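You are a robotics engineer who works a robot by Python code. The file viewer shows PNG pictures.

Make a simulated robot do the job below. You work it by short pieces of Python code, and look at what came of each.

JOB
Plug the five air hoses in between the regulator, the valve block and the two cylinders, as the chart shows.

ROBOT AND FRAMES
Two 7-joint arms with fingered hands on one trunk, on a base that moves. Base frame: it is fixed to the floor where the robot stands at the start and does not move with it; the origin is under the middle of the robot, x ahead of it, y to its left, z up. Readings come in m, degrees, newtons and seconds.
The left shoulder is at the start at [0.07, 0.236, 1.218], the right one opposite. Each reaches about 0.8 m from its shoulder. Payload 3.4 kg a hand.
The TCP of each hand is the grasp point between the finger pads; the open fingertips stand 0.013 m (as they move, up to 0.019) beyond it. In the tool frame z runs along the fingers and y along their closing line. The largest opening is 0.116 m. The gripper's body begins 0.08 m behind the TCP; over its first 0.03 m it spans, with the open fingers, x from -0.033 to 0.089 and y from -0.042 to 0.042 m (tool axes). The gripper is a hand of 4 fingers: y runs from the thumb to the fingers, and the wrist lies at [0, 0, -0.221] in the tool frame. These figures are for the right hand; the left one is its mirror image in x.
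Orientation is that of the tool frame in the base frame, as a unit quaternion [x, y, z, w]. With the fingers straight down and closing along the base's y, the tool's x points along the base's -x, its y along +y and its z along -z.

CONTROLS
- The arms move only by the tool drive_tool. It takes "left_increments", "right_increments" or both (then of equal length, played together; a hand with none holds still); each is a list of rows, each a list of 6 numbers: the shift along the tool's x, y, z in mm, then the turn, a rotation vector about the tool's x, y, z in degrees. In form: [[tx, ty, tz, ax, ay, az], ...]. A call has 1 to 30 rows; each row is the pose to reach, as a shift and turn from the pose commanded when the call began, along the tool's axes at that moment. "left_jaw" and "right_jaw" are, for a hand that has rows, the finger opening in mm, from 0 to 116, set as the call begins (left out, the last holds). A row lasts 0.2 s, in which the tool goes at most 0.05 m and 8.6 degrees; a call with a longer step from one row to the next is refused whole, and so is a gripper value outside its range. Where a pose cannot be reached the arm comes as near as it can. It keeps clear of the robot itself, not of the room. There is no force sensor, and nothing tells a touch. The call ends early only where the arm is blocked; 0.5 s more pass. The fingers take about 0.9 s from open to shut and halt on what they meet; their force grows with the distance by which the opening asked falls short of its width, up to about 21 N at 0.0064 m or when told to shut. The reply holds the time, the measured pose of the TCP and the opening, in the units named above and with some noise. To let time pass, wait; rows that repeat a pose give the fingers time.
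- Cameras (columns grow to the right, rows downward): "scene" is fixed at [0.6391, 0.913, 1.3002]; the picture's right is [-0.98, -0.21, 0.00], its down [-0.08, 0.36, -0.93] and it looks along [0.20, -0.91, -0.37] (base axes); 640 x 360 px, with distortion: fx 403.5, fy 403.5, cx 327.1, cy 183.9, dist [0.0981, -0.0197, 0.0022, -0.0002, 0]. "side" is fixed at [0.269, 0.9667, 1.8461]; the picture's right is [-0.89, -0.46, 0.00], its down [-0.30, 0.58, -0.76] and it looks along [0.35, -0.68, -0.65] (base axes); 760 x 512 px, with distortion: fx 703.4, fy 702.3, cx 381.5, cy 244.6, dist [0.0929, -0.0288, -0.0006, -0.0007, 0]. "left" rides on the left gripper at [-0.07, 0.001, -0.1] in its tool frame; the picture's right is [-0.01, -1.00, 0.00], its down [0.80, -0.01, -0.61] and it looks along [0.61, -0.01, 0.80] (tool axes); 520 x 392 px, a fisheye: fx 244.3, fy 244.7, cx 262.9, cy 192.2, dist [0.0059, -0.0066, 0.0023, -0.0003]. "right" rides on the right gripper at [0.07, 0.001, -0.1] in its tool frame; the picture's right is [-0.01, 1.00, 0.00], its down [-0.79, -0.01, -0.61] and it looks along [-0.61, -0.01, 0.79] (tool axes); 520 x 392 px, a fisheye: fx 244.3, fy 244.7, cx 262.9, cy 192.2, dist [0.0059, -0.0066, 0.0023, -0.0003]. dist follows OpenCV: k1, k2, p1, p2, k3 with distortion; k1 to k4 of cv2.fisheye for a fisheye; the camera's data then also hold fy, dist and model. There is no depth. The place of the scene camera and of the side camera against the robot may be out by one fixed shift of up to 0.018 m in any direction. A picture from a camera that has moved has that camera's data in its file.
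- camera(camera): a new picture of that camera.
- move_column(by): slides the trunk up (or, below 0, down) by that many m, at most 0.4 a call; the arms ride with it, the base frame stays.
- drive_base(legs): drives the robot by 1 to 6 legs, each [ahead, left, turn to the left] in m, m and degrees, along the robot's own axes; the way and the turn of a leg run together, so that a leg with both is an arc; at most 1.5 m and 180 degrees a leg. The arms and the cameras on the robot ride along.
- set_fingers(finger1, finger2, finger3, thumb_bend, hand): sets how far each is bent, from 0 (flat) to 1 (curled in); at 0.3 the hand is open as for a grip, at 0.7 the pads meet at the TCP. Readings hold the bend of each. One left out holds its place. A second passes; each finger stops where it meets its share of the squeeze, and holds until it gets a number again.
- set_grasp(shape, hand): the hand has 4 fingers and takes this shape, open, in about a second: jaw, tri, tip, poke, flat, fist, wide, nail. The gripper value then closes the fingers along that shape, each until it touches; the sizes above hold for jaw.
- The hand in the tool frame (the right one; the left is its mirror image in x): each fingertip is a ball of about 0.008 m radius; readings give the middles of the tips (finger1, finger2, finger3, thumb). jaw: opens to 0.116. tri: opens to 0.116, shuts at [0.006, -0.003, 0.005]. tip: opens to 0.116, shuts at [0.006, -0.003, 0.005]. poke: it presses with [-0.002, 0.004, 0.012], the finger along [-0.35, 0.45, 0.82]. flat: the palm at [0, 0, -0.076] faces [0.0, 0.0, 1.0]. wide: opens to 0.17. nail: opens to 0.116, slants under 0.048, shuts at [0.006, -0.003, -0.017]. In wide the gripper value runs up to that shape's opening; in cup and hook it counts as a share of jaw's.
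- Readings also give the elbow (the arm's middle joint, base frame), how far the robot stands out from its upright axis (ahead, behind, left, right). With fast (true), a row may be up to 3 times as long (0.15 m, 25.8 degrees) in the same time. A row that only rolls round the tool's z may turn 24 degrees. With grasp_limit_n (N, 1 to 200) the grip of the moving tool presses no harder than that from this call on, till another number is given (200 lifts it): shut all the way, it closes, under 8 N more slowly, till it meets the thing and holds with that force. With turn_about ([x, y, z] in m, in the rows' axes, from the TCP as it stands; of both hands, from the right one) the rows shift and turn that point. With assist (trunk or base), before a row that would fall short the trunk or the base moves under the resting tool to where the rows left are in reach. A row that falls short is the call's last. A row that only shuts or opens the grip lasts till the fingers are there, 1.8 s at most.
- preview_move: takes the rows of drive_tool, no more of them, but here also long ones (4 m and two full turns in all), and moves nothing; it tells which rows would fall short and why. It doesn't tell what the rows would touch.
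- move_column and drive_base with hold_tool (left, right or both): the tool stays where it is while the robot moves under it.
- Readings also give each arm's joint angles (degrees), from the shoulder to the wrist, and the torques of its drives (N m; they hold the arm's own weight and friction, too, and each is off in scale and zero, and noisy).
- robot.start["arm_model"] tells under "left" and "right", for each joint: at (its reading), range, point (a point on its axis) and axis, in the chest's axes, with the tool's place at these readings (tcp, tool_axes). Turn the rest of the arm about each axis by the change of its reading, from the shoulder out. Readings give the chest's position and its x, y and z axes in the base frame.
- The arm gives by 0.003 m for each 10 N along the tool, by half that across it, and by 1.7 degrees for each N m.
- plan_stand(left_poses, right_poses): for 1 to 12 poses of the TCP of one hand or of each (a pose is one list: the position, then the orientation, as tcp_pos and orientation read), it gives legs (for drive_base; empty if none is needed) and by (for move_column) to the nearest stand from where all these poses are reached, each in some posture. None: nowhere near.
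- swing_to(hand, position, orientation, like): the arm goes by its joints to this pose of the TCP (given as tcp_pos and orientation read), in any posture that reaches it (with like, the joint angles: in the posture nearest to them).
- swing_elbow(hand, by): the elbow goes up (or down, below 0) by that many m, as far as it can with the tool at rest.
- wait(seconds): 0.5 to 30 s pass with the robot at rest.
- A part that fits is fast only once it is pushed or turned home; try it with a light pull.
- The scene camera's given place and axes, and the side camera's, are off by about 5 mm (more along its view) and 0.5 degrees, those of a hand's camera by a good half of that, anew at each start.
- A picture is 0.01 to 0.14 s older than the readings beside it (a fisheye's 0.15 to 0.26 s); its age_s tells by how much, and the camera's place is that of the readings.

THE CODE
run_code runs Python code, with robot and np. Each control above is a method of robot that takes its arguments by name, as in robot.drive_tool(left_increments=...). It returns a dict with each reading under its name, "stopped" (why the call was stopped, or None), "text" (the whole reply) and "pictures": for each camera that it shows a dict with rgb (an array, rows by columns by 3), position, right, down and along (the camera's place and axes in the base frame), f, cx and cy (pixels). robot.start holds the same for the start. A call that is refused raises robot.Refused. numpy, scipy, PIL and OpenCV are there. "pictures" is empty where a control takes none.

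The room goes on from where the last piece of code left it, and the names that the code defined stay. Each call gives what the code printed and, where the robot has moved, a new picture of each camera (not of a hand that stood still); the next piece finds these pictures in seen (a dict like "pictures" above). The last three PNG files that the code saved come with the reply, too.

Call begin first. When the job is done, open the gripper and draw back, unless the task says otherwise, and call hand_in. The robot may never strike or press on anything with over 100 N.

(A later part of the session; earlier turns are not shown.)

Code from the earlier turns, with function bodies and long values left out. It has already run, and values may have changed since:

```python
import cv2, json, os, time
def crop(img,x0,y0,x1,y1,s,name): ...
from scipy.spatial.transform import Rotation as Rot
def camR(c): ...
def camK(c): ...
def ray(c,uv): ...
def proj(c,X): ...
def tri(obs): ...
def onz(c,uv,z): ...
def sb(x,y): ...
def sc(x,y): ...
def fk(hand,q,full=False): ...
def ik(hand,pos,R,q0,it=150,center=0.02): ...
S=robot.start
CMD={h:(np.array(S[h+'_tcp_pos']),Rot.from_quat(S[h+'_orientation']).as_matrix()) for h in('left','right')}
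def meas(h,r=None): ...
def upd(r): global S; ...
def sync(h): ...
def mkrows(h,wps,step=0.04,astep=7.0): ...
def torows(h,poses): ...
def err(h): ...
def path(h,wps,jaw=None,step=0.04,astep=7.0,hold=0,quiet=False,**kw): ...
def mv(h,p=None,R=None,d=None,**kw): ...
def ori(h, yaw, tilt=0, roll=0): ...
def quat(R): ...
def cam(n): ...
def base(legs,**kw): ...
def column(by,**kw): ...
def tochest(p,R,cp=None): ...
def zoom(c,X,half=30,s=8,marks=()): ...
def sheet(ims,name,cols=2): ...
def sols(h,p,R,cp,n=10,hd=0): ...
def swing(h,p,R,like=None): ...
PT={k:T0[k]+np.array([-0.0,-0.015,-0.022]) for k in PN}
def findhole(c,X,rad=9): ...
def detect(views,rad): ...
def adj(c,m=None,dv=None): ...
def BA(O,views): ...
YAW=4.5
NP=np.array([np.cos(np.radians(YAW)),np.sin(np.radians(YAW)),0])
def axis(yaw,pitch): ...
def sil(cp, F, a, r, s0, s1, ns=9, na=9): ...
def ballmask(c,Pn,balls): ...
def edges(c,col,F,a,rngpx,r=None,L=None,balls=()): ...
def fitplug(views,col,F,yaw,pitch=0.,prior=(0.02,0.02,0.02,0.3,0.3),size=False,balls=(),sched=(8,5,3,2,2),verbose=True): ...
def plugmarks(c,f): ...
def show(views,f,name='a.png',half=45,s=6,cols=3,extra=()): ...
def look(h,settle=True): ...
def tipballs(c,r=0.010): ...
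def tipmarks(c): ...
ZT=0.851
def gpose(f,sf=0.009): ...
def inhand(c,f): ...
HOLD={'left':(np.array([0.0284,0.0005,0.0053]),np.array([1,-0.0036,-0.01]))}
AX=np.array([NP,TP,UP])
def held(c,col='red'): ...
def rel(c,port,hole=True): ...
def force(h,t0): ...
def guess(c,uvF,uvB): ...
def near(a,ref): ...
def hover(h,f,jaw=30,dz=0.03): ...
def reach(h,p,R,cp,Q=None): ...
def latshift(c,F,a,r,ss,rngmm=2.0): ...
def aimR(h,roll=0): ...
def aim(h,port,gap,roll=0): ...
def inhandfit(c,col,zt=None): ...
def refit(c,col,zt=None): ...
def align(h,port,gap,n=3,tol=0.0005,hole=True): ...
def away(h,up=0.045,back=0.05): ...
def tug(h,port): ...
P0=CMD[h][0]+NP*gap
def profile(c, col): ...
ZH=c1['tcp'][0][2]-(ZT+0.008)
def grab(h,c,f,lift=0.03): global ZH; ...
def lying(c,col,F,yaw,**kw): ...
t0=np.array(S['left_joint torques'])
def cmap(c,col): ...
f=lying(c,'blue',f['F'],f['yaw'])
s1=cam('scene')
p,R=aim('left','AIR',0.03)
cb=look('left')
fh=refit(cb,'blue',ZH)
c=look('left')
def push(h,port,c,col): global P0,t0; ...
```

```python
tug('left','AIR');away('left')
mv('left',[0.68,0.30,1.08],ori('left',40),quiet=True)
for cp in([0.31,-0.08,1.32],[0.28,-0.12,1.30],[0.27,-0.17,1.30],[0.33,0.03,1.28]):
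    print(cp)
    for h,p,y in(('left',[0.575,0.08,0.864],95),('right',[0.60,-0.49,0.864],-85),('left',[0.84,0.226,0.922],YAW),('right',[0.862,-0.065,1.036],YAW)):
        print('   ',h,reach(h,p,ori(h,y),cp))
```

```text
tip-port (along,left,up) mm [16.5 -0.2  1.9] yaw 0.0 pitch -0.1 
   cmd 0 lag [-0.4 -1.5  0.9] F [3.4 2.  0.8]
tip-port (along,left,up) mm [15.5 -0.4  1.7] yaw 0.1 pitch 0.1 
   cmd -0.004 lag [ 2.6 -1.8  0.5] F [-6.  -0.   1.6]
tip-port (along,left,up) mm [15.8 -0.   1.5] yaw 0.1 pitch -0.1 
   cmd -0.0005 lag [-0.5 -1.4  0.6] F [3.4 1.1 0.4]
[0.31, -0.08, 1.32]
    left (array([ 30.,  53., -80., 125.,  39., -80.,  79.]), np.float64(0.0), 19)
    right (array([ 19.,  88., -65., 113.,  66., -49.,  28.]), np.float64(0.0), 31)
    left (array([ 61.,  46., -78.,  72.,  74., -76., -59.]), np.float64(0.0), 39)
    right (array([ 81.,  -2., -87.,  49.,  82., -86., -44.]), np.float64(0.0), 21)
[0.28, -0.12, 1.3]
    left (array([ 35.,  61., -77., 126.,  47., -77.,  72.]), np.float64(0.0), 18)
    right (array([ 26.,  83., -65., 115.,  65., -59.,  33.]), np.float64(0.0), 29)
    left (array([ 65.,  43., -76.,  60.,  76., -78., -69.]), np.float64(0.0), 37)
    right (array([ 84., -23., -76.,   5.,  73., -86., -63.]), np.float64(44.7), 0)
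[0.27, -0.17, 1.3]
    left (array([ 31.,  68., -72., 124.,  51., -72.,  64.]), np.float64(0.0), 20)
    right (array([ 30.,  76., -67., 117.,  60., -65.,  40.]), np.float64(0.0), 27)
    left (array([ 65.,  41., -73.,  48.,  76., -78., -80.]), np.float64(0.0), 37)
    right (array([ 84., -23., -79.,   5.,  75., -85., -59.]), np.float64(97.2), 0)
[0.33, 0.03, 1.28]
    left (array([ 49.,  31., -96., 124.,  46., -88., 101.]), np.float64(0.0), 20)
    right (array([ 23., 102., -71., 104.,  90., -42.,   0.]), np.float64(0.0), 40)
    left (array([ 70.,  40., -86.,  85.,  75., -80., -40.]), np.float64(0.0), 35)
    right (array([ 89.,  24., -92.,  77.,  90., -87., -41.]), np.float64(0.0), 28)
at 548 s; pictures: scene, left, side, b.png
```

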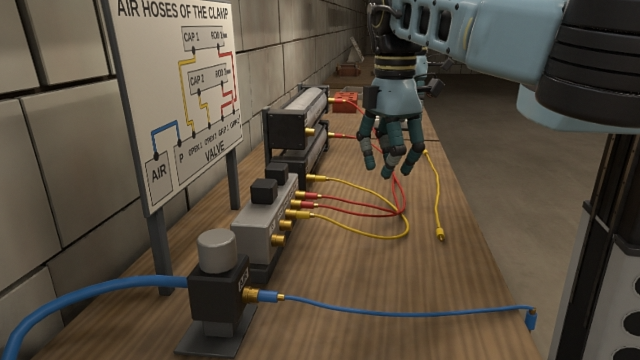

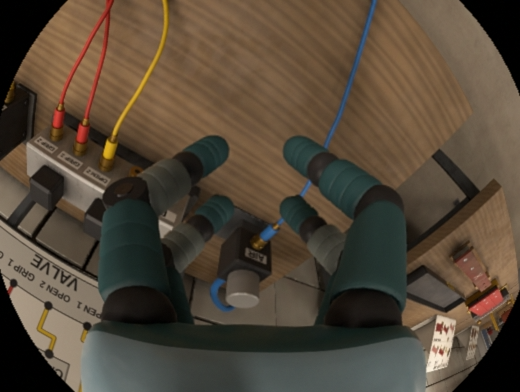

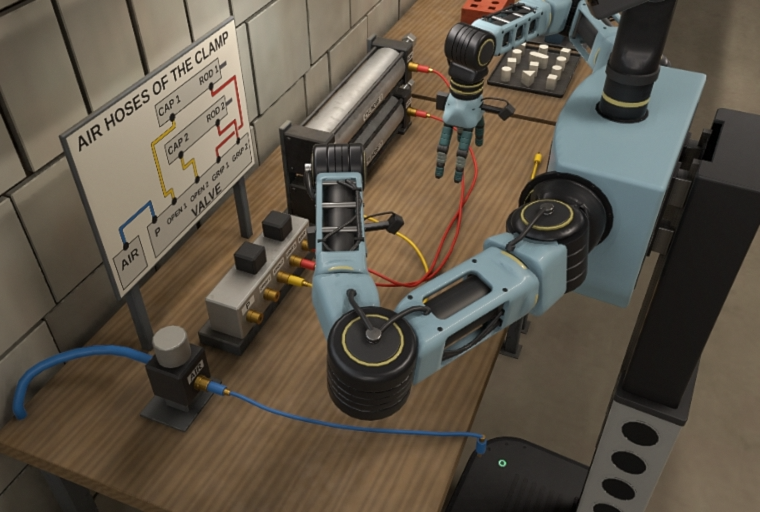

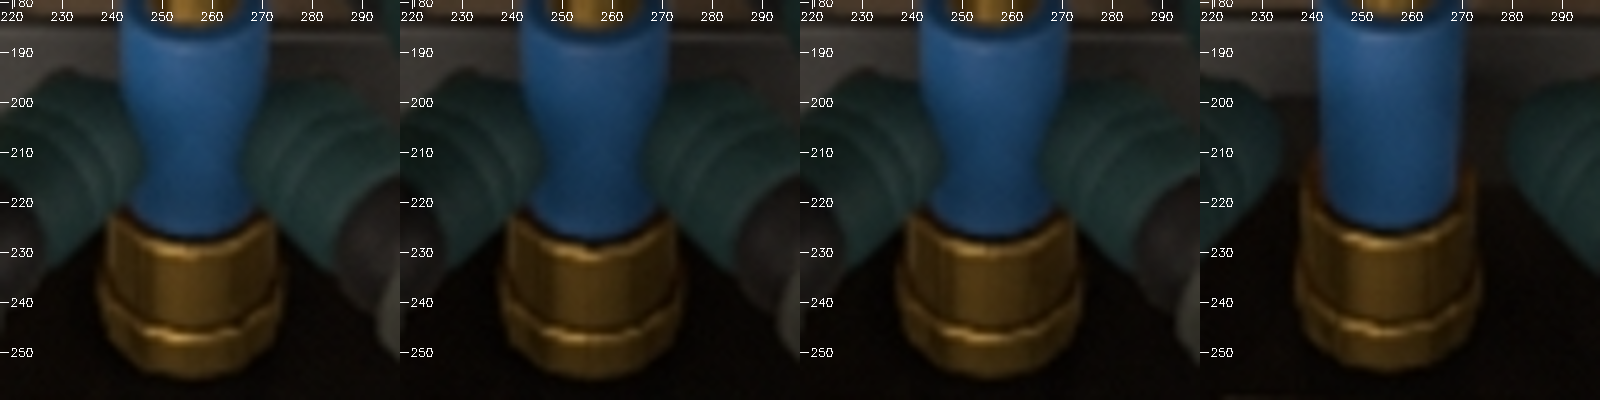

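```python
base([[0,-0.07,0]]);column(0.02)
path('right',[([0.63,-0.40,1.05],ori('right',-50)),([0.60,-0.48,0.98],ori('right',-85))],jaw=30)
path('left',[([0.60,0.10,1.03],ori('left',80)),([0.58,0.08,0.97],ori('left',95))],jaw=30)
def auto(c,col,ker=11):
    k=cv2.morphologyEx((cmap(c,col)>0.6).astype(np.uint8),cv2.MORPH_OPEN,cv2.getStructuringElement(cv2.MORPH_ELLIPSE,(ker,ker)))
    n,lab,st,ce=cv2.connectedComponentsWithStats(k);i=1+np.argmin(np.linalg.norm(ce[1:]-[258,130],axis=1))
    ys,xs=np.nonzero(lab==i);X=onz3(c,np.c_[xs,ys],ZT+0.008);m=X.mean(0);u,s,vt=np.linalg.svd((X-m)[:,:2],full_matrices=False);d=np.r_[vt[0],0]
    hd=c['tcp'][1][:,0]*(1 if c['hand']=='left' else -1)
    if d@hd<0:d=-d
    return lying(c,col,m+d*0.014,np.degrees(np.arctan2(d[1],d[0])))
def onz3(c,uv,z):
    d=ray(c,uv);return c['position']+d*((z-c['position'][2])/d[:,2])[:,None]
cr=look('right');fr=auto(cr,'yellow');cl=look('left',False);fl=auto(cl,'yellow')
sheet([zoom(cr,fr['F'],50,6,plugmarks(cr,fr)),zoom(cl,fl['F'],50,6,plugmarks(cl,fl))],'a.png',2)
```

```text
base [0.3197, -0.0178, -0.1] [0.3232, -0.0198, 1.27] [0.681, 0.225, 1.0804] [0.6602, -0.1925, 1.081]
chest [0.3231, -0.0159, 1.2889] [0.68, 0.2284, 1.1007] [0.6611, -0.1896, 1.1013]
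right at [ 0.5995 -0.4818  0.9795] err [-0.5 -1.8 -0.5] [-0.4  0.1 -0.2] w 0.0287 q [81.3, 113.3, -100.6, 124.5, 81.8, -72.8, 7.5]
left at [0.5819 0.0801 0.9691] err [ 1.9  0.1 -0.9] [0.2 0.  0.1] w 0.0301 q [65.9, 42.4, -91.8, 139.9, 64.7, -92.2, 102.3]
yellow F [ 0.599  -0.5264  0.8588] yaw -80.4 pitch -0.0 r,L  n [28] rms 0.43 sd [0.2 0.2 0. ] [0.9 0. ]
yellow F [0.5724 0.1033 0.8588] yaw 92.5 pitch -0.0 r,L  n [28] rms 0.39 sd [0.2 0.2 0. ] [0.8 0. ]
at 559 s; pictures: scene, right, left, side, a.png
```

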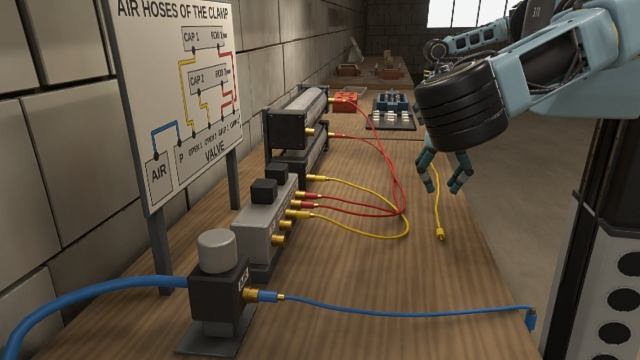

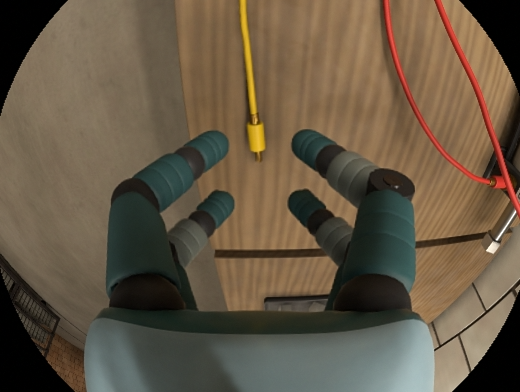

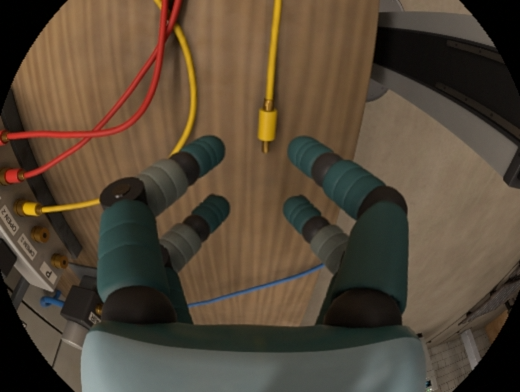

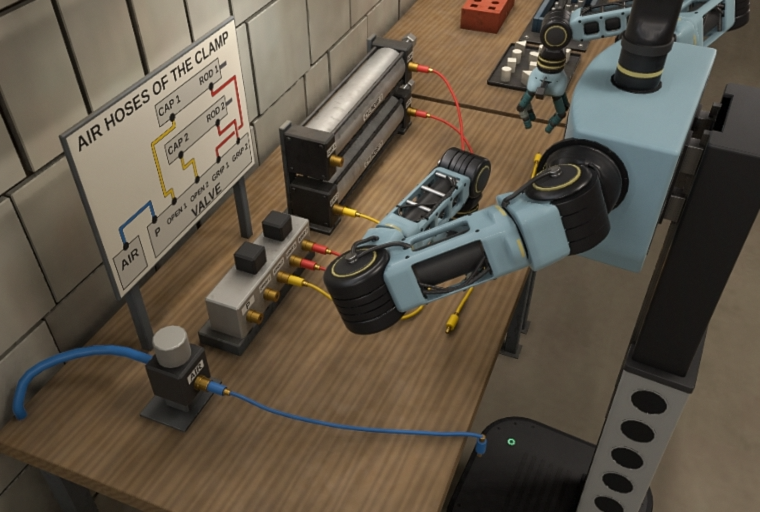

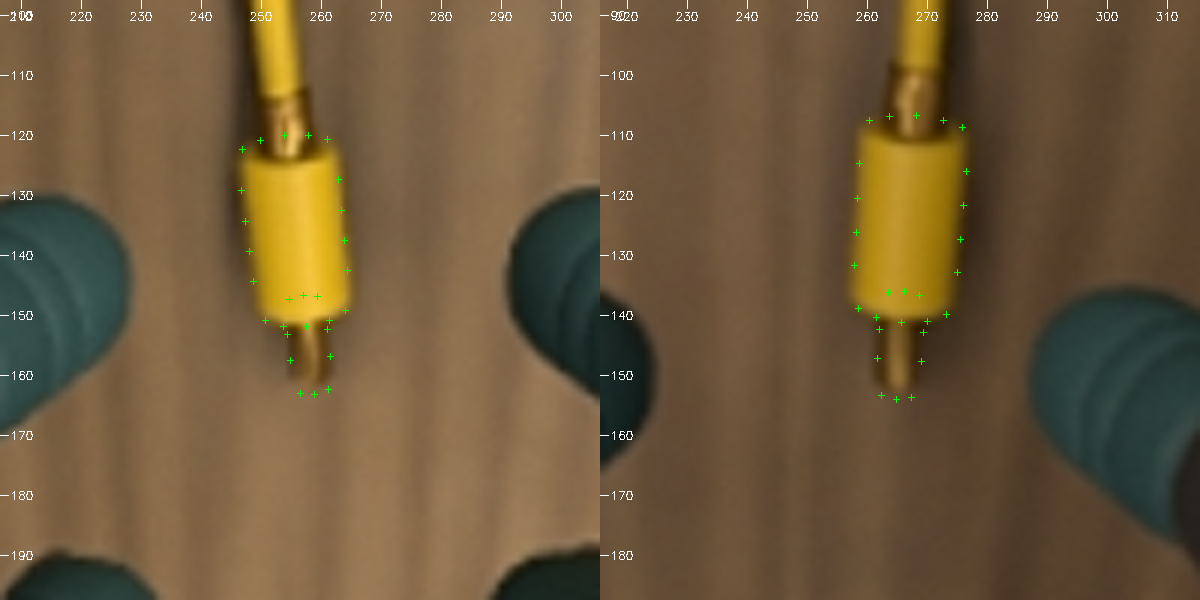

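```python
cl,fl=hover('left',fl);cr,fr=hover('right',fr)
cr=grab('right',cr,fr,lift=0.008);ZHR=ZH;os.rename('a.png','b.png')
cl=look('left',False);fl=lying(cl,'yellow',fl['F'],fl['yaw'])
cl=grab('left',cl,fl,lift=0.008);ZHL=ZH
print(err('right'),err('left'))
```

```text
yellow F [0.571  0.1041 0.8588] yaw 92.1 pitch -0.0 r,L  n [29] rms 0.49 sd [0.1 0.1 0. ] [0.5 0. ]
yellow F [0.5711 0.1038 0.8588] yaw 92.2 pitch -0.0 r,L  n [29] rms 0.60 sd [0.1 0.2 0. ] [0.5 0. ]
left to go [  0.2   1.  -30.2] [58.6, 40.7, -99.8, 133.0, 51.9, -85.2, 98.3]
yellow F [ 0.6007 -0.5271  0.8588] yaw -81.6 pitch -0.0 r,L  n [30] rms 0.41 sd [0.1 0.2 0. ] [0.5 0. ]
yellow F [ 0.5996 -0.527   0.8588] yaw -80.6 pitch -0.0 r,L  n [29] rms 0.41 sd [0.1 0.2 0. ] [0.5 0. ]
left to go [ -0.9   0.6 -29.4] [72.2, 105.9, -107.4, 115.1, 78.4, -56.9, 3.4]
yellow F [ 0.6004 -0.5279  0.8588] yaw -81.0 pitch -0.0 r,L  n [30] rms 0.69 sd [0.2 0.2 0. ] [0.6 0. ]
last [ 0.9 -1.  -5.2]
right at [ 0.5947 -0.4999  0.8693] err [ 0.  -2.5 -1.3] [ 0.   0.  -0.1] w 0.0028 q [70.1, 102.8, -109.6, 112.2, 77.6, -52.3, 4.9]
[[0.0181, 0.0107, 0.0049], [-0.02, 0.0131, 0.0043], [-0.0194, -0.0131, 0.0048], [0.0195, -0.0092, 0.0047]]
yellow F [ 0.0278  0.0006 -0.0055] yaw 0.4 pitch -0.0 r,L  n [17] rms 1.02 sd [0.2 0.3 0. ] [0.9 0. ]
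tip shift 0.80 mm (score 1.60) hold (array([-0.0278,  0.0001,  0.0055]), array([-0.9999, -0.0144, -0.0005]))
(223.8, 21.0) (223.6, 21.2)
yellow F [0.5722 0.1023 0.8588] yaw 90.6 pitch -0.0 r,L  n [28] rms 0.47 sd [0.1 0.2 0. ] [0.5 0. ]
yellow F [0.5726 0.1017 0.8588] yaw 90.1 pitch -0.0 r,L  n [28] rms 0.90 sd [0.1 0.2 0. ] [0.6 0. ]
last [ 0.7 -0.4 -3.2]
left at [0.5719 0.0747 0.8696] err [-0.5  0.4 -1. ] [ 0.1  0.2 -0. ] w 0.0017 q [57.3, 39.8, -102.4, 129.6, 49.1, -82.3, 97.4]
[[-0.0191, 0.01, 0.0046], [0.0188, 0.0133, 0.0045], [0.0185, -0.0141, 0.0054], [-0.0177, -0.0092, 0.0057]]
yellow F [ 0.0282  0.0003 -0.0068] yaw -0.4 pitch -0.0 r,L  n [14] rms 0.87 sd [0.2 0.2 0. ] [0.6 0. ]
tip shift 1.40 mm (score 1.29) hold (array([0.0282, 0.0005, 0.0068]), array([ 0.999 ,  0.0448, -0.0007]))
(228.0, 21.4) (227.8, 21.2)
(array([ 0.3322, -2.4253, -1.5   ]), array([ 0.    ,  0.    , -0.1324])) (array([-0.2353,  0.064 , -0.4   ]), array([ 0.0765,  0.2445, -0.0016]))
at 583 s; pictures: scene, right, left, side, b.png, a.png
```

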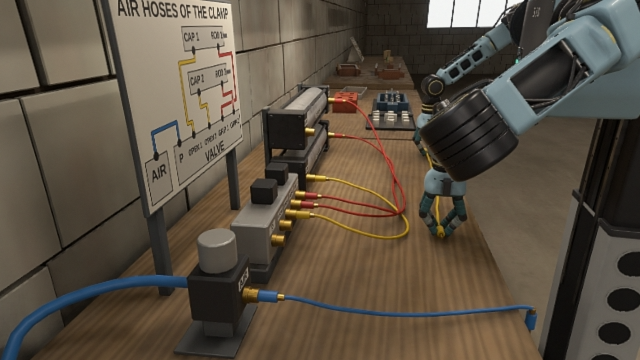

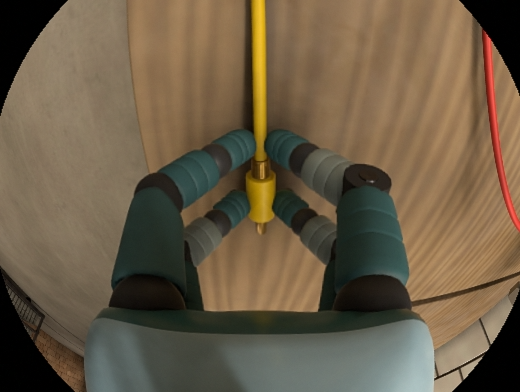

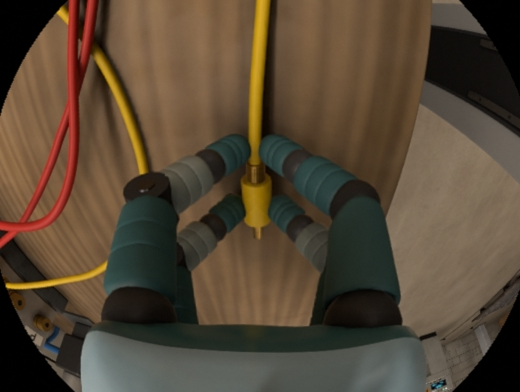

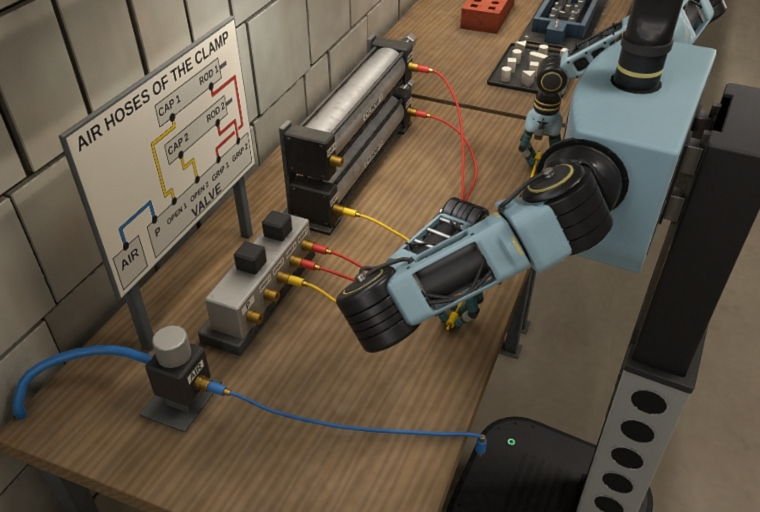

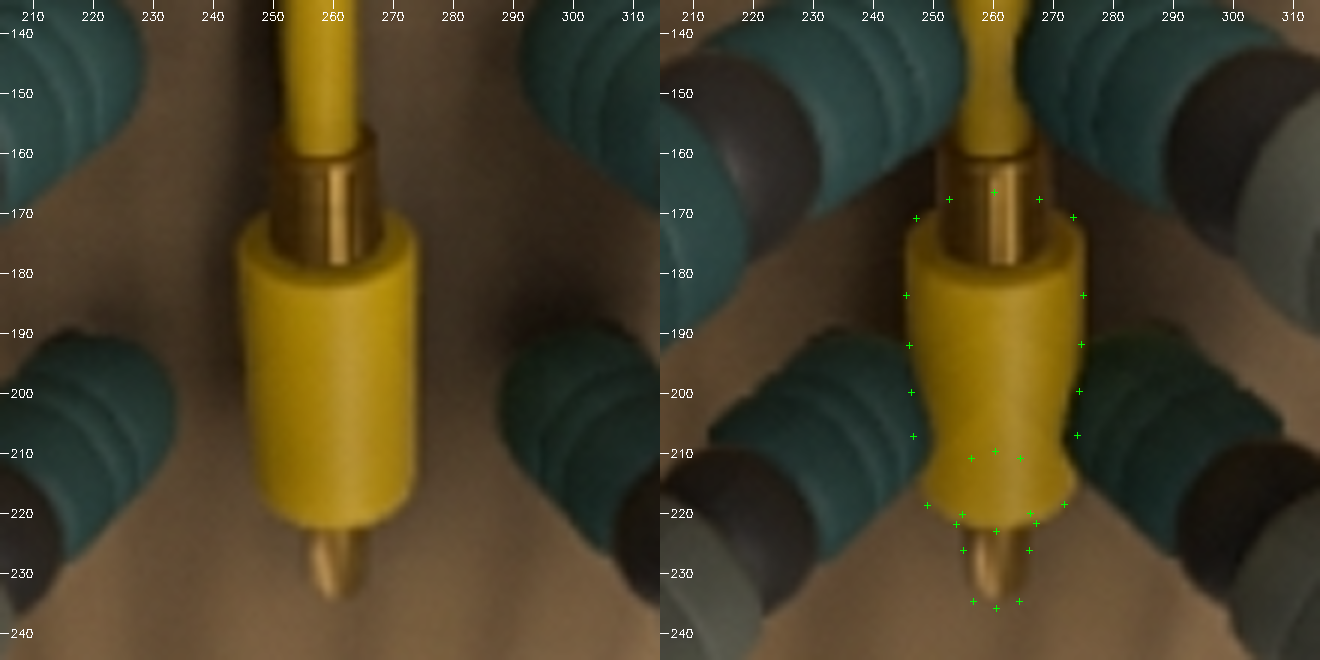

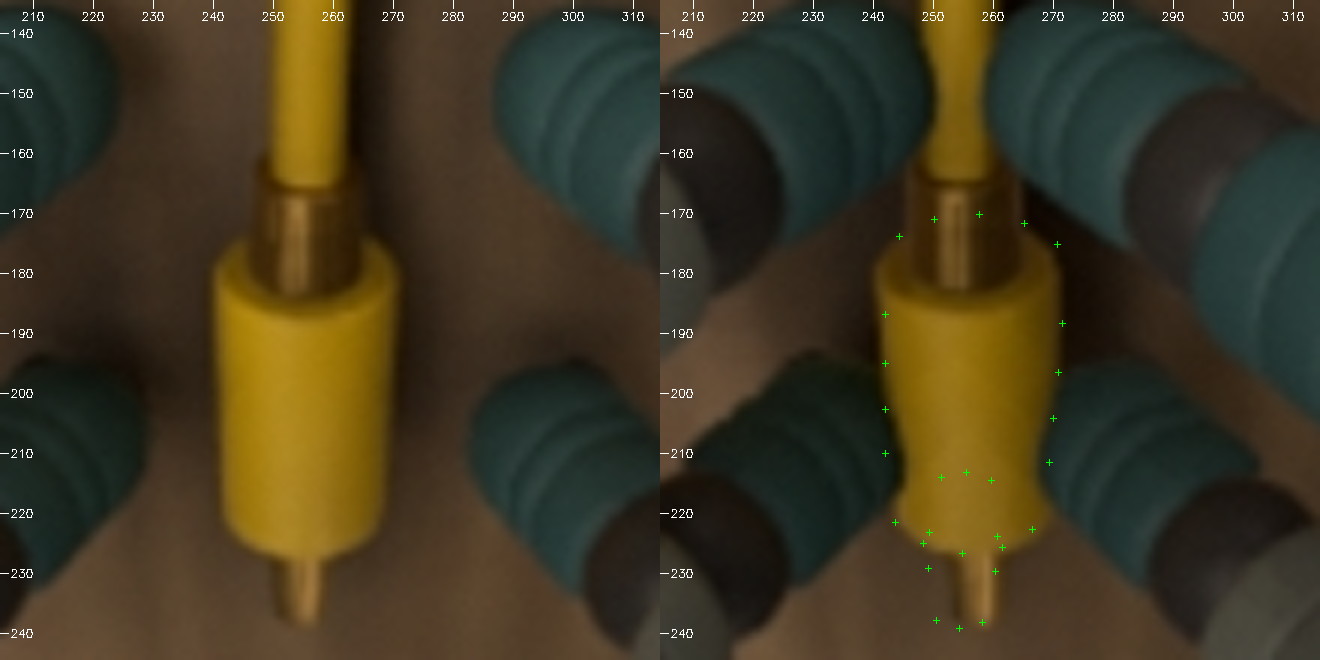

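```python
def path2(wl,wr,step=0.022,astep=5):
    L=[];Rr=[];pl,Rl=CMD['left'];pr,Rq=CMD['right']
    for (a,A),(b,B) in zip(wl,wr):
        a=np.array(a,float);b=np.array(b,float)
        va=Rot.from_matrix(Rl.T@A).as_rotvec();vb=Rot.from_matrix(Rq.T@B).as_rotvec()
        n=int(np.ceil(max(np.linalg.norm(a-pl)/step,np.linalg.norm(b-pr)/step,np.degrees(max(np.linalg.norm(va),np.linalg.norm(vb)))/astep,1)))
        for i in range(1,n+1):
            L.append((pl+(a-pl)*i/n,Rl@Rot.from_rotvec(va*i/n).as_matrix()));Rr.append((pr+(b-pr)*i/n,Rq@Rot.from_rotvec(vb*i/n).as_matrix()))
        pl,Rl,pr,Rq=a,A,b,B
    while L:
        r=upd(robot.drive_tool(left_increments=torows('left',L[:30]),right_increments=torows('right',Rr[:30])))
        CMD['left']=L[:30][-1];CMD['right']=Rr[:30][-1];L=L[30:];Rr=Rr[30:]
        for h in('left','right'):
            e,ea=err(h);print(h,meas(h)[0],np.round(e,1),np.round(ea,1),r[h+'_joint angles'])
        if r['stopped'] or max(np.linalg.norm(err(h)[0]) for h in CMD)>12:
            print('!! off');sync('left');sync('right');return None
    return r
HOLD['left']=(np.array([0.0284,0.0,0.006]),np.array([1,-0.005,0.005]))
HOLD['right']=(np.array([-0.0279,0.0001,0.0057]),np.array([-1,-0.005,0.005]))
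pL,RL=aim('left','O1',0.03);pR,RR=aim('right','C1',0.035)
path2([([0.575,0.065,0.93],ori('left',88)),([0.61,0.12,0.99],ori('left',60)),([0.70,0.20,0.99],ori('left',25)),(pL+[-0.01,0.02,0.02],RL),(pL,RL)],
      [([0.60,-0.47,0.94],ori('right',-78)),([0.62,-0.35,1.04],ori('right',-55)),([0.72,-0.17,1.06],ori('right',-20)),(pR+[-0.01,0,0.005],RR),(pR,RR)])
cl=look('left');cr=look('right',False);rel(cl,'O1');rel(cr,'C1');print(profile(cl,'yellow'),profile(cr,'yellow'))
sheet([zoom(cl,(258,222),50,8,plugmarks(cl,held(cl))+[PT['O1']]),zoom(cr,(260,218),50,8,plugmarks(cr,held(cr))+[PT['C1']])],'a.png',2)
```

```text
left [0.7927 0.2224 0.9247] [ 0.4 -0.1  2.5] [ 0.2 -0.3  0.5] [75.0, 52.5, -94.8, 99.0, 77.3, -74.8, -37.0]
right [ 0.8128 -0.0723  1.0364] [ 2.2 -3.4 -0.5] [-0.2 -0.3  0.1] [86.0, 23.8, -88.9, 89.0, 85.6, -89.2, -29.6]
tip-port (along,left,up) mm [-29.2   0.4   1.7] yaw 0.4 pitch 0.2 hole off [0.4 0.3 0.6]
tip-port (along,left,up) mm [-33.8  -2.2  -1. ] yaw 0.2 pitch 0.3 hole off [ 0.5 -0.9  0.7]
(228.3, 20.5) (223.8, 20.2)
at 595 s; pictures: scene, right, left, side, a.png
```

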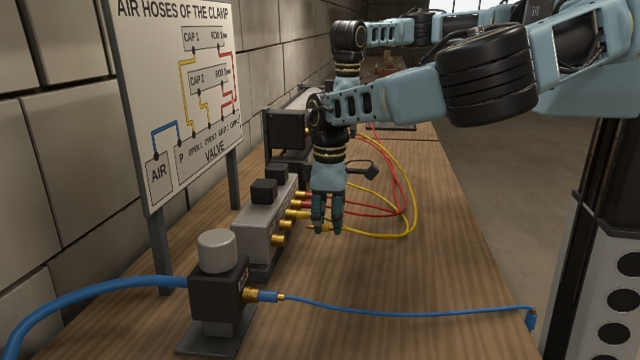

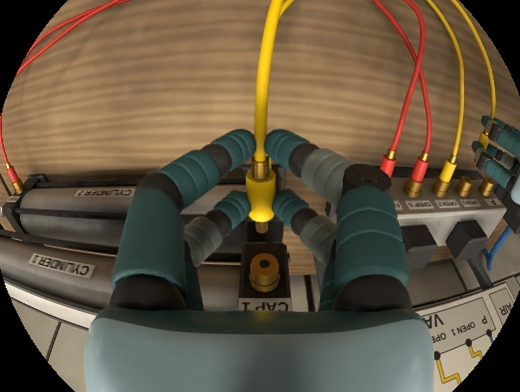

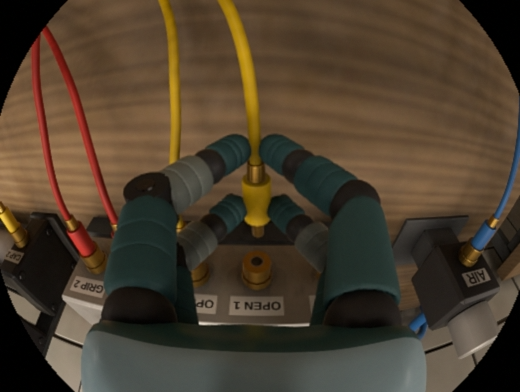

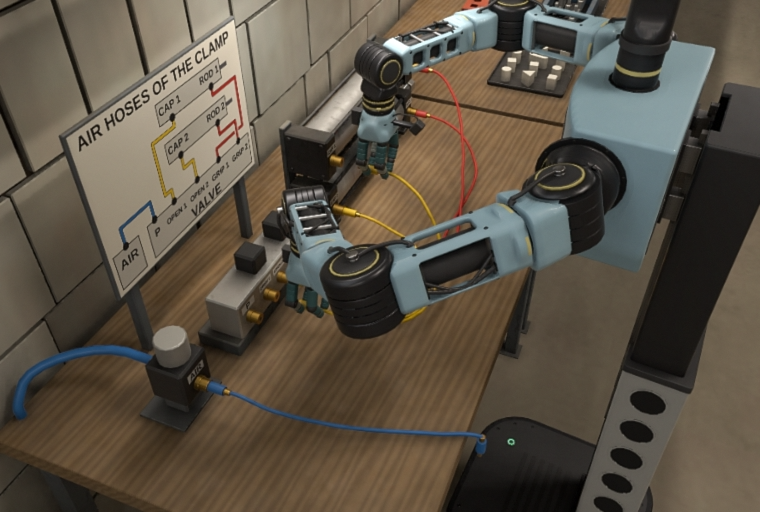

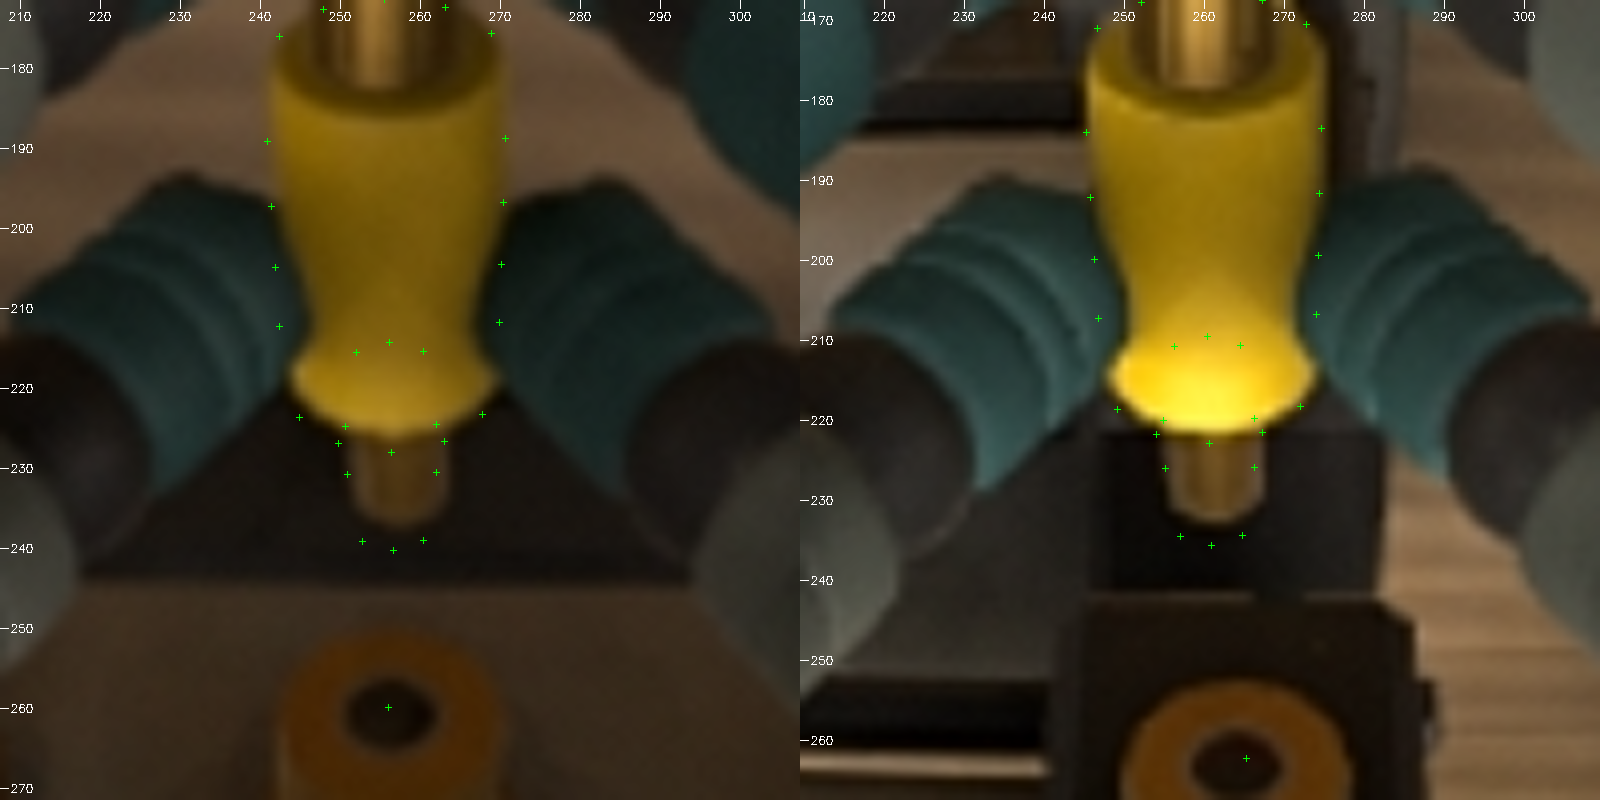

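```python
HOLD['right']=(np.array([-0.0279,0.0004,0.0064]),np.array([-1,0.003,0.033]))
HOLD['left']=(np.array([0.0284,-0.0004,0.0069]),np.array([1,-0.022,0.023]))
mv('right',*aim('right','C1',0.013),step=0.01)
c=align('right','C1',0.012,2);print(profile(c,'yellow'))
sheet([zoom(c,(260,222),35,10,plugmarks(c,held(c))+[PT['C1']])],'b.png',1)
ok=push('right','C1',c,'yellow');print(ok)
```

```text
right at [ 0.8332 -0.0713  1.0356] err [ 0.8 -4.  -1.2] [-0.3  0.   0. ] w 0.0029 q [85.9, 21.9, -88.7, 84.0, 84.5, -88.4, -32.1]
tip-port (along,left,up) mm [-12.1  -2.9  -1.1] yaw 0.0 pitch 0.0 hole off [ 0.1 -1.   0.1]
tip-port (along,left,up) mm [-12.2  -0.2   0.3] yaw 0.1 pitch -0.0 hole off [ 0.3 -0.9  0.4]
(223.9, 20.2)
tip-port (along,left,up) mm [-12.   -0.9   0.6] yaw 0.1 pitch -0.0 
tip-port (along,left,up) mm [ 0.8  1.3 -0.2] yaw 0.1 pitch -0.1 
   cmd 0.002 lag [-0.2 -1.7 -1.9] F [-0.4 -1.3  0.6] (224.0, 20.0)
tip-port (along,left,up) mm [ 3.7 -0.3  0. ] yaw 0.1 pitch -0.1 
   cmd 0.0045 lag [ 0.2 -3.2 -1.6] F [0.7 0.3 0.3] (223.9, 20.1)
tip-port (along,left,up) mm [5.7 0.5 0.7] yaw 0.0 pitch -0.2 
   cmd 0.008 lag [-1.3 -2.5 -0.9] F [4.  0.2 0.2] (223.9, 19.8)
tip-port (along,left,up) mm [10.7 -0.2  0.9] yaw 0.1 pitch -0.2 
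   cmd 0.012 lag [-0.3 -3.2 -0.7] F [ 3.  -1.2  1.7] (223.7, 20.1)
tip-port (along,left,up) mm [12.2  0.8  0.7] yaw 0.1 pitch -0.2 
   cmd 0.018 lag [-4.8 -2.2 -0.9] F [12.   0.8 -1. ] (224.0, 18.4)
tip-port (along,left,up) mm [13.3  0.9  1.1] yaw 0.1 pitch -0.3 
   cmd 0.021 lag [-6.7 -2.1 -0.4] F [16.1  0.3 -1.5] (221.7, 18.7)
tip-port (along,left,up) mm [17.7  0.7  1.3] yaw 0.0 pitch -0.2 
   cmd 0.023 lag [-4.3 -2.3 -0.3] F [13.   0.9 -1.3] (223.2, 18.7)
tip-port (along,left,up) mm [17.9  0.6  1.2] yaw 0.1 pitch -0.3 
   cmd 0.025 lag [-6.1 -2.4 -0.3] F [16.6  0.2 -1.1] (222.9, 18.4)
(True, 0.025, array([0.0179, 0.0006, 0.0012]))
at 605 s; pictures: scene, right, side, b.png, a.png
```

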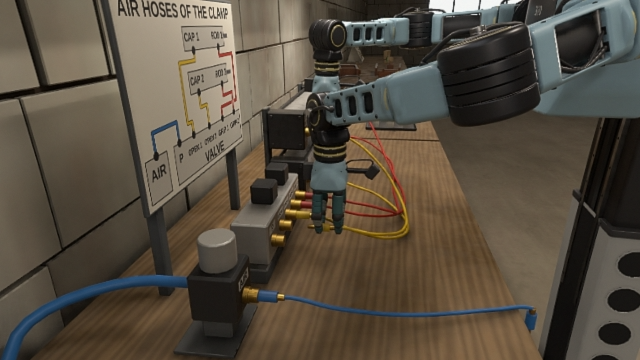

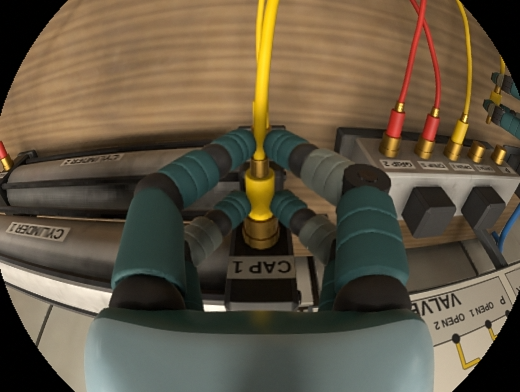

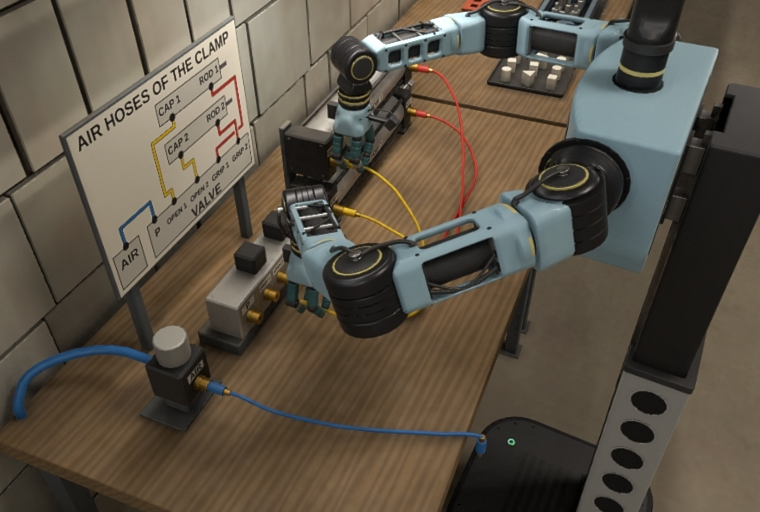

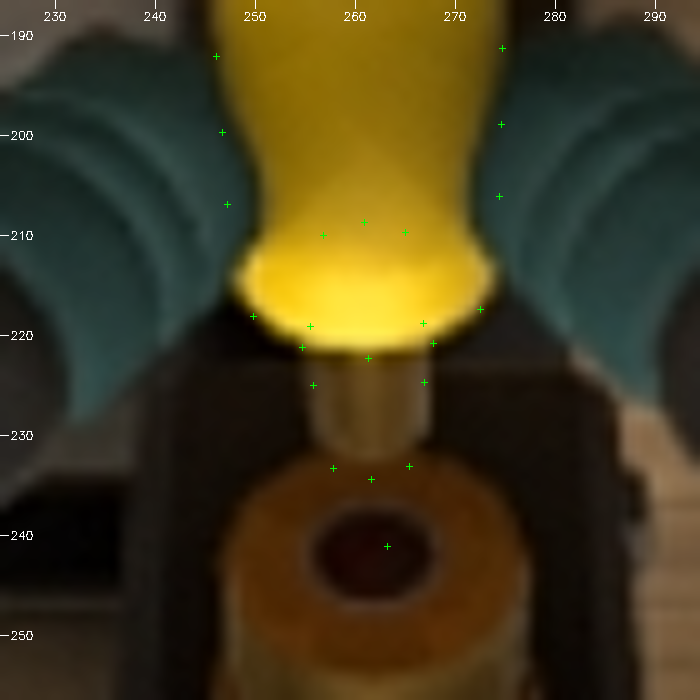

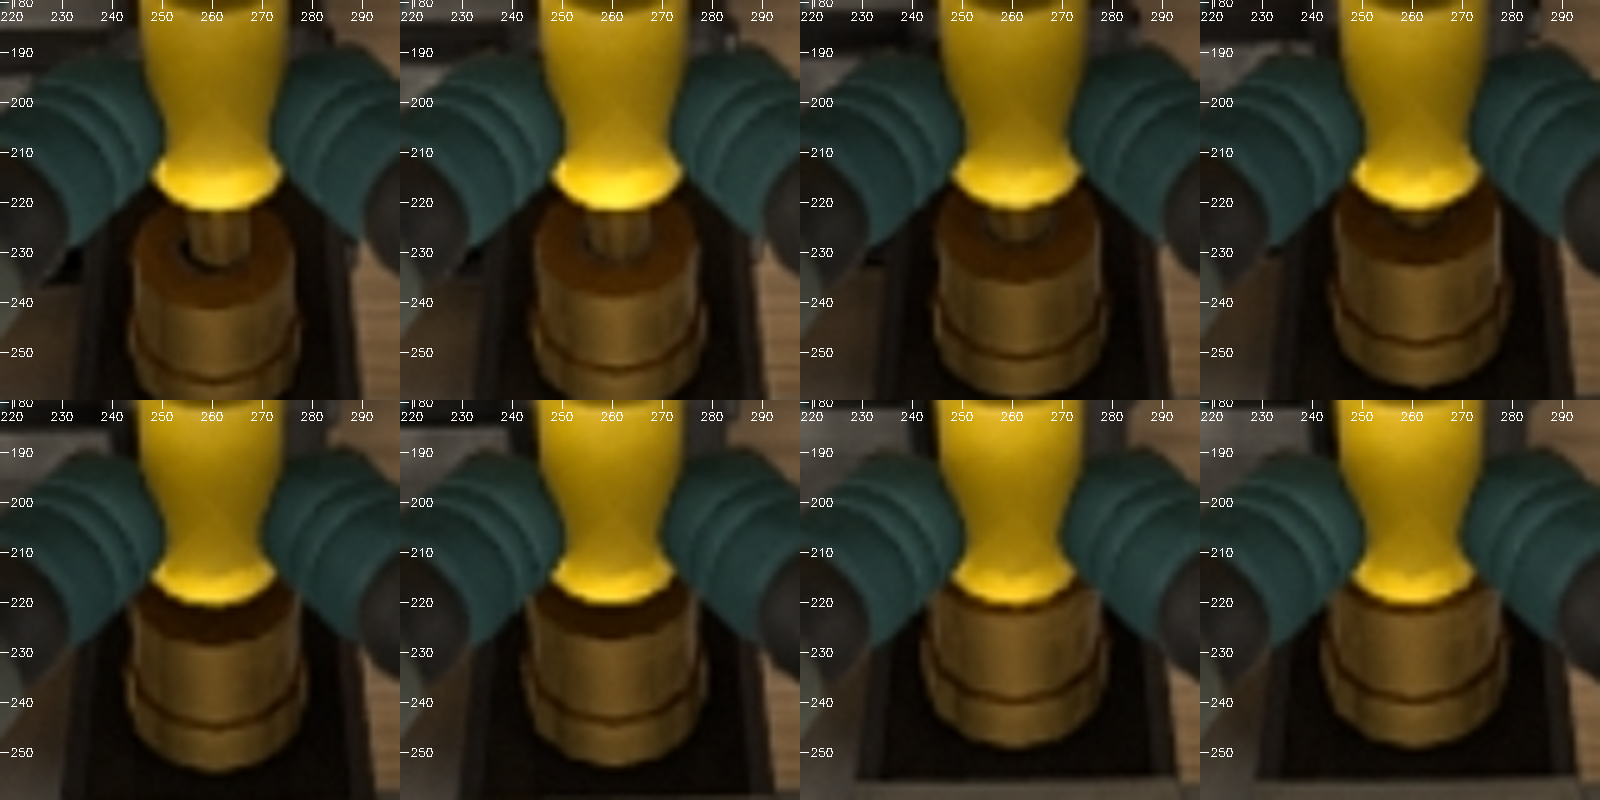

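```python
tug('right','C1')
mv('left',*aim('left','O1',0.014),step=0.01)
c=align('left','O1',0.013,2);print(profile(c,'yellow'))
sheet([zoom(cl,(258,215),40,10),zoom(c,(258,215),40,10,plugmarks(c,held(c))+[PT['O1']])],'a.png',2)
```

```text
tip-port (along,left,up) mm [17.1  0.4  1.3] yaw 0.2 pitch -0.0 
   cmd 0 lag [-1.1 -2.6 -0.4] F [ 4.4 -1.1 -0.6]
tip-port (along,left,up) mm [15.3  0.3  1.1] yaw 0.1 pitch 0.2 
   cmd -0.004 lag [ 1.1 -2.8 -0.7] F [-7.2 -1.5 -0.8]
tip-port (along,left,up) mm [15.9 -0.2  1.3] yaw 0.1 pitch -0.0 
   cmd -0.0005 lag [-1.8 -3.2 -0.4] F [ 2.6 -0.5  0.2]
left at [0.809  0.2244 0.9224] err [ 0.8  0.6 -0.2] [0.2 0.1 0.2] w 0.0014 q [75.0, 50.8, -94.2, 95.5, 77.4, -74.5, -39.8]
tip-port (along,left,up) mm [-13.2   0.8   0.5] yaw 0.2 pitch 0.1 hole off [-0.5  0.2 -0.7]
tip-port (along,left,up) mm [-12.8   0.3   0.6] yaw 0.2 pitch 0.1 hole off [-0.5  0.2 -0.6]
(228.1, 19.9)
at 613 s; pictures: scene, right, left, side, b.png, a.png
```

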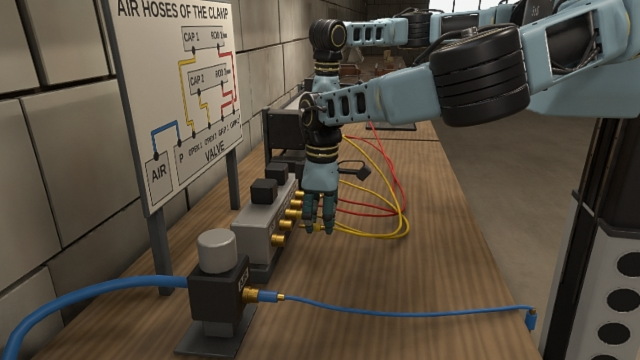

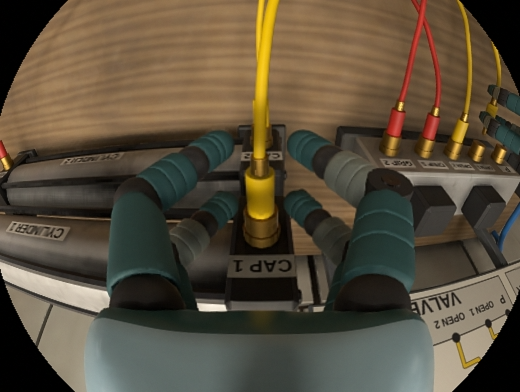

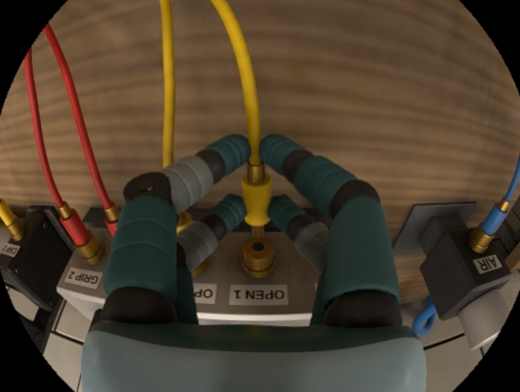

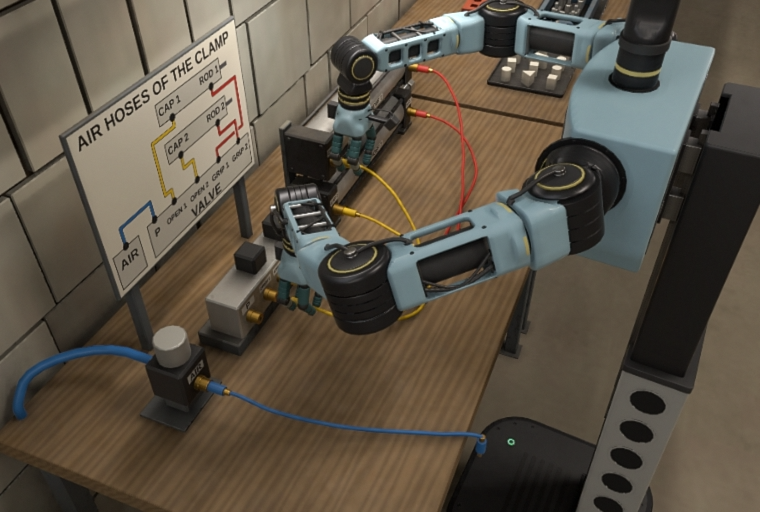

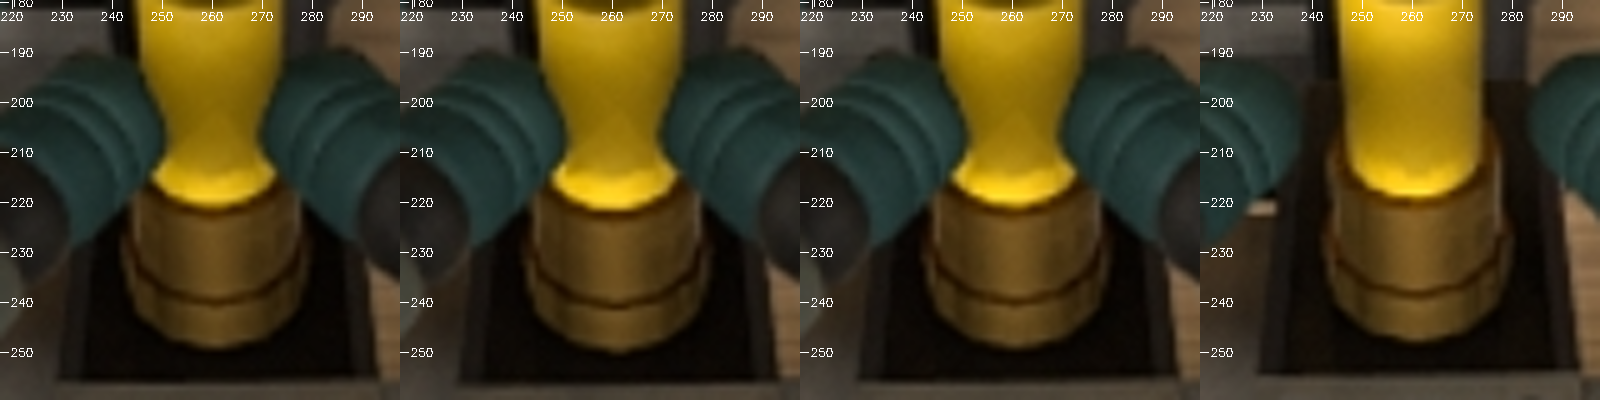

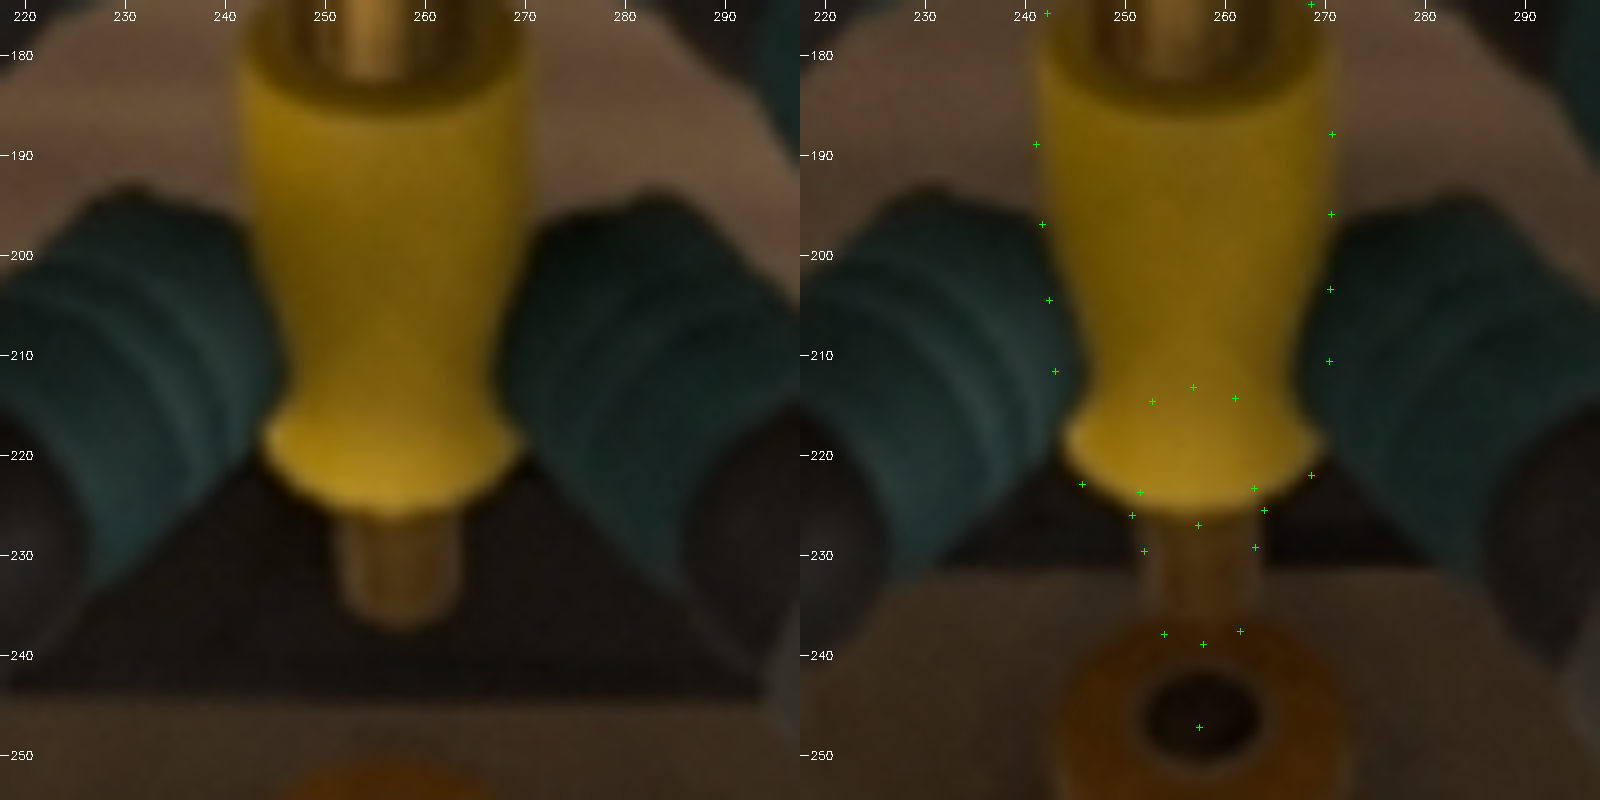

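```python
ok=push('left','O1',c,'yellow');print(ok)
```

```text
tip-port (along,left,up) mm [-13.2   0.4   0.1] yaw 0.2 pitch 0.1 
tip-port (along,left,up) mm [1.4 0.2 0.2] yaw 0.2 pitch 0.1 
   cmd 0.002 lag [-0.   0.8 -0. ] F [ 0.2  0.1 -0.6] (228.7, 19.7)
tip-port (along,left,up) mm [3.8 0.4 0.5] yaw 0.2 pitch 0.1 
   cmd 0.0045 lag [-0.1  1.   0.3] F [ 1.  -0.9 -0. ] (228.1, 20.0)
tip-port (along,left,up) mm [ 5.3 -0.4  0.7] yaw 0.3 pitch 0.0 
   cmd 0.008 lag [-2.1  0.2  0.5] F [ 4.7 -0.8 -0.6] (227.9, 19.6)
tip-port (along,left,up) mm [11.7  0.6  0.9] yaw 0.1 pitch -0.1 
   cmd 0.012 lag [0.4 1.3 0.8] F [4.6 0.4 1.2] (227.3, 19.9)
tip-port (along,left,up) mm [13.3  0.3  0.5] yaw 0.2 pitch -0.1 
   cmd 0.018 lag [-4.   0.9  0.5] F [14.7 -0.6 -3. ] (226.2, 18.9)
tip-port (along,left,up) mm [16.9  0.1  0.5] yaw 0.1 pitch -0.1 
   cmd 0.021 lag [-3.4  0.8  0.4] F [12.9  0.5 -0.6] (228.6, 18.9)
tip-port (along,left,up) mm [17.4 -0.5  1.1] yaw 0.1 pitch -0.1 
   cmd 0.023 lag [-4.9  0.2  1.1] F [14.8 -1.2 -2.8] (227.6, 18.7)
(True, 0.023, array([ 0.0174, -0.0005,  0.0011]))
at 620 s; pictures: scene, left, side, a.png
```

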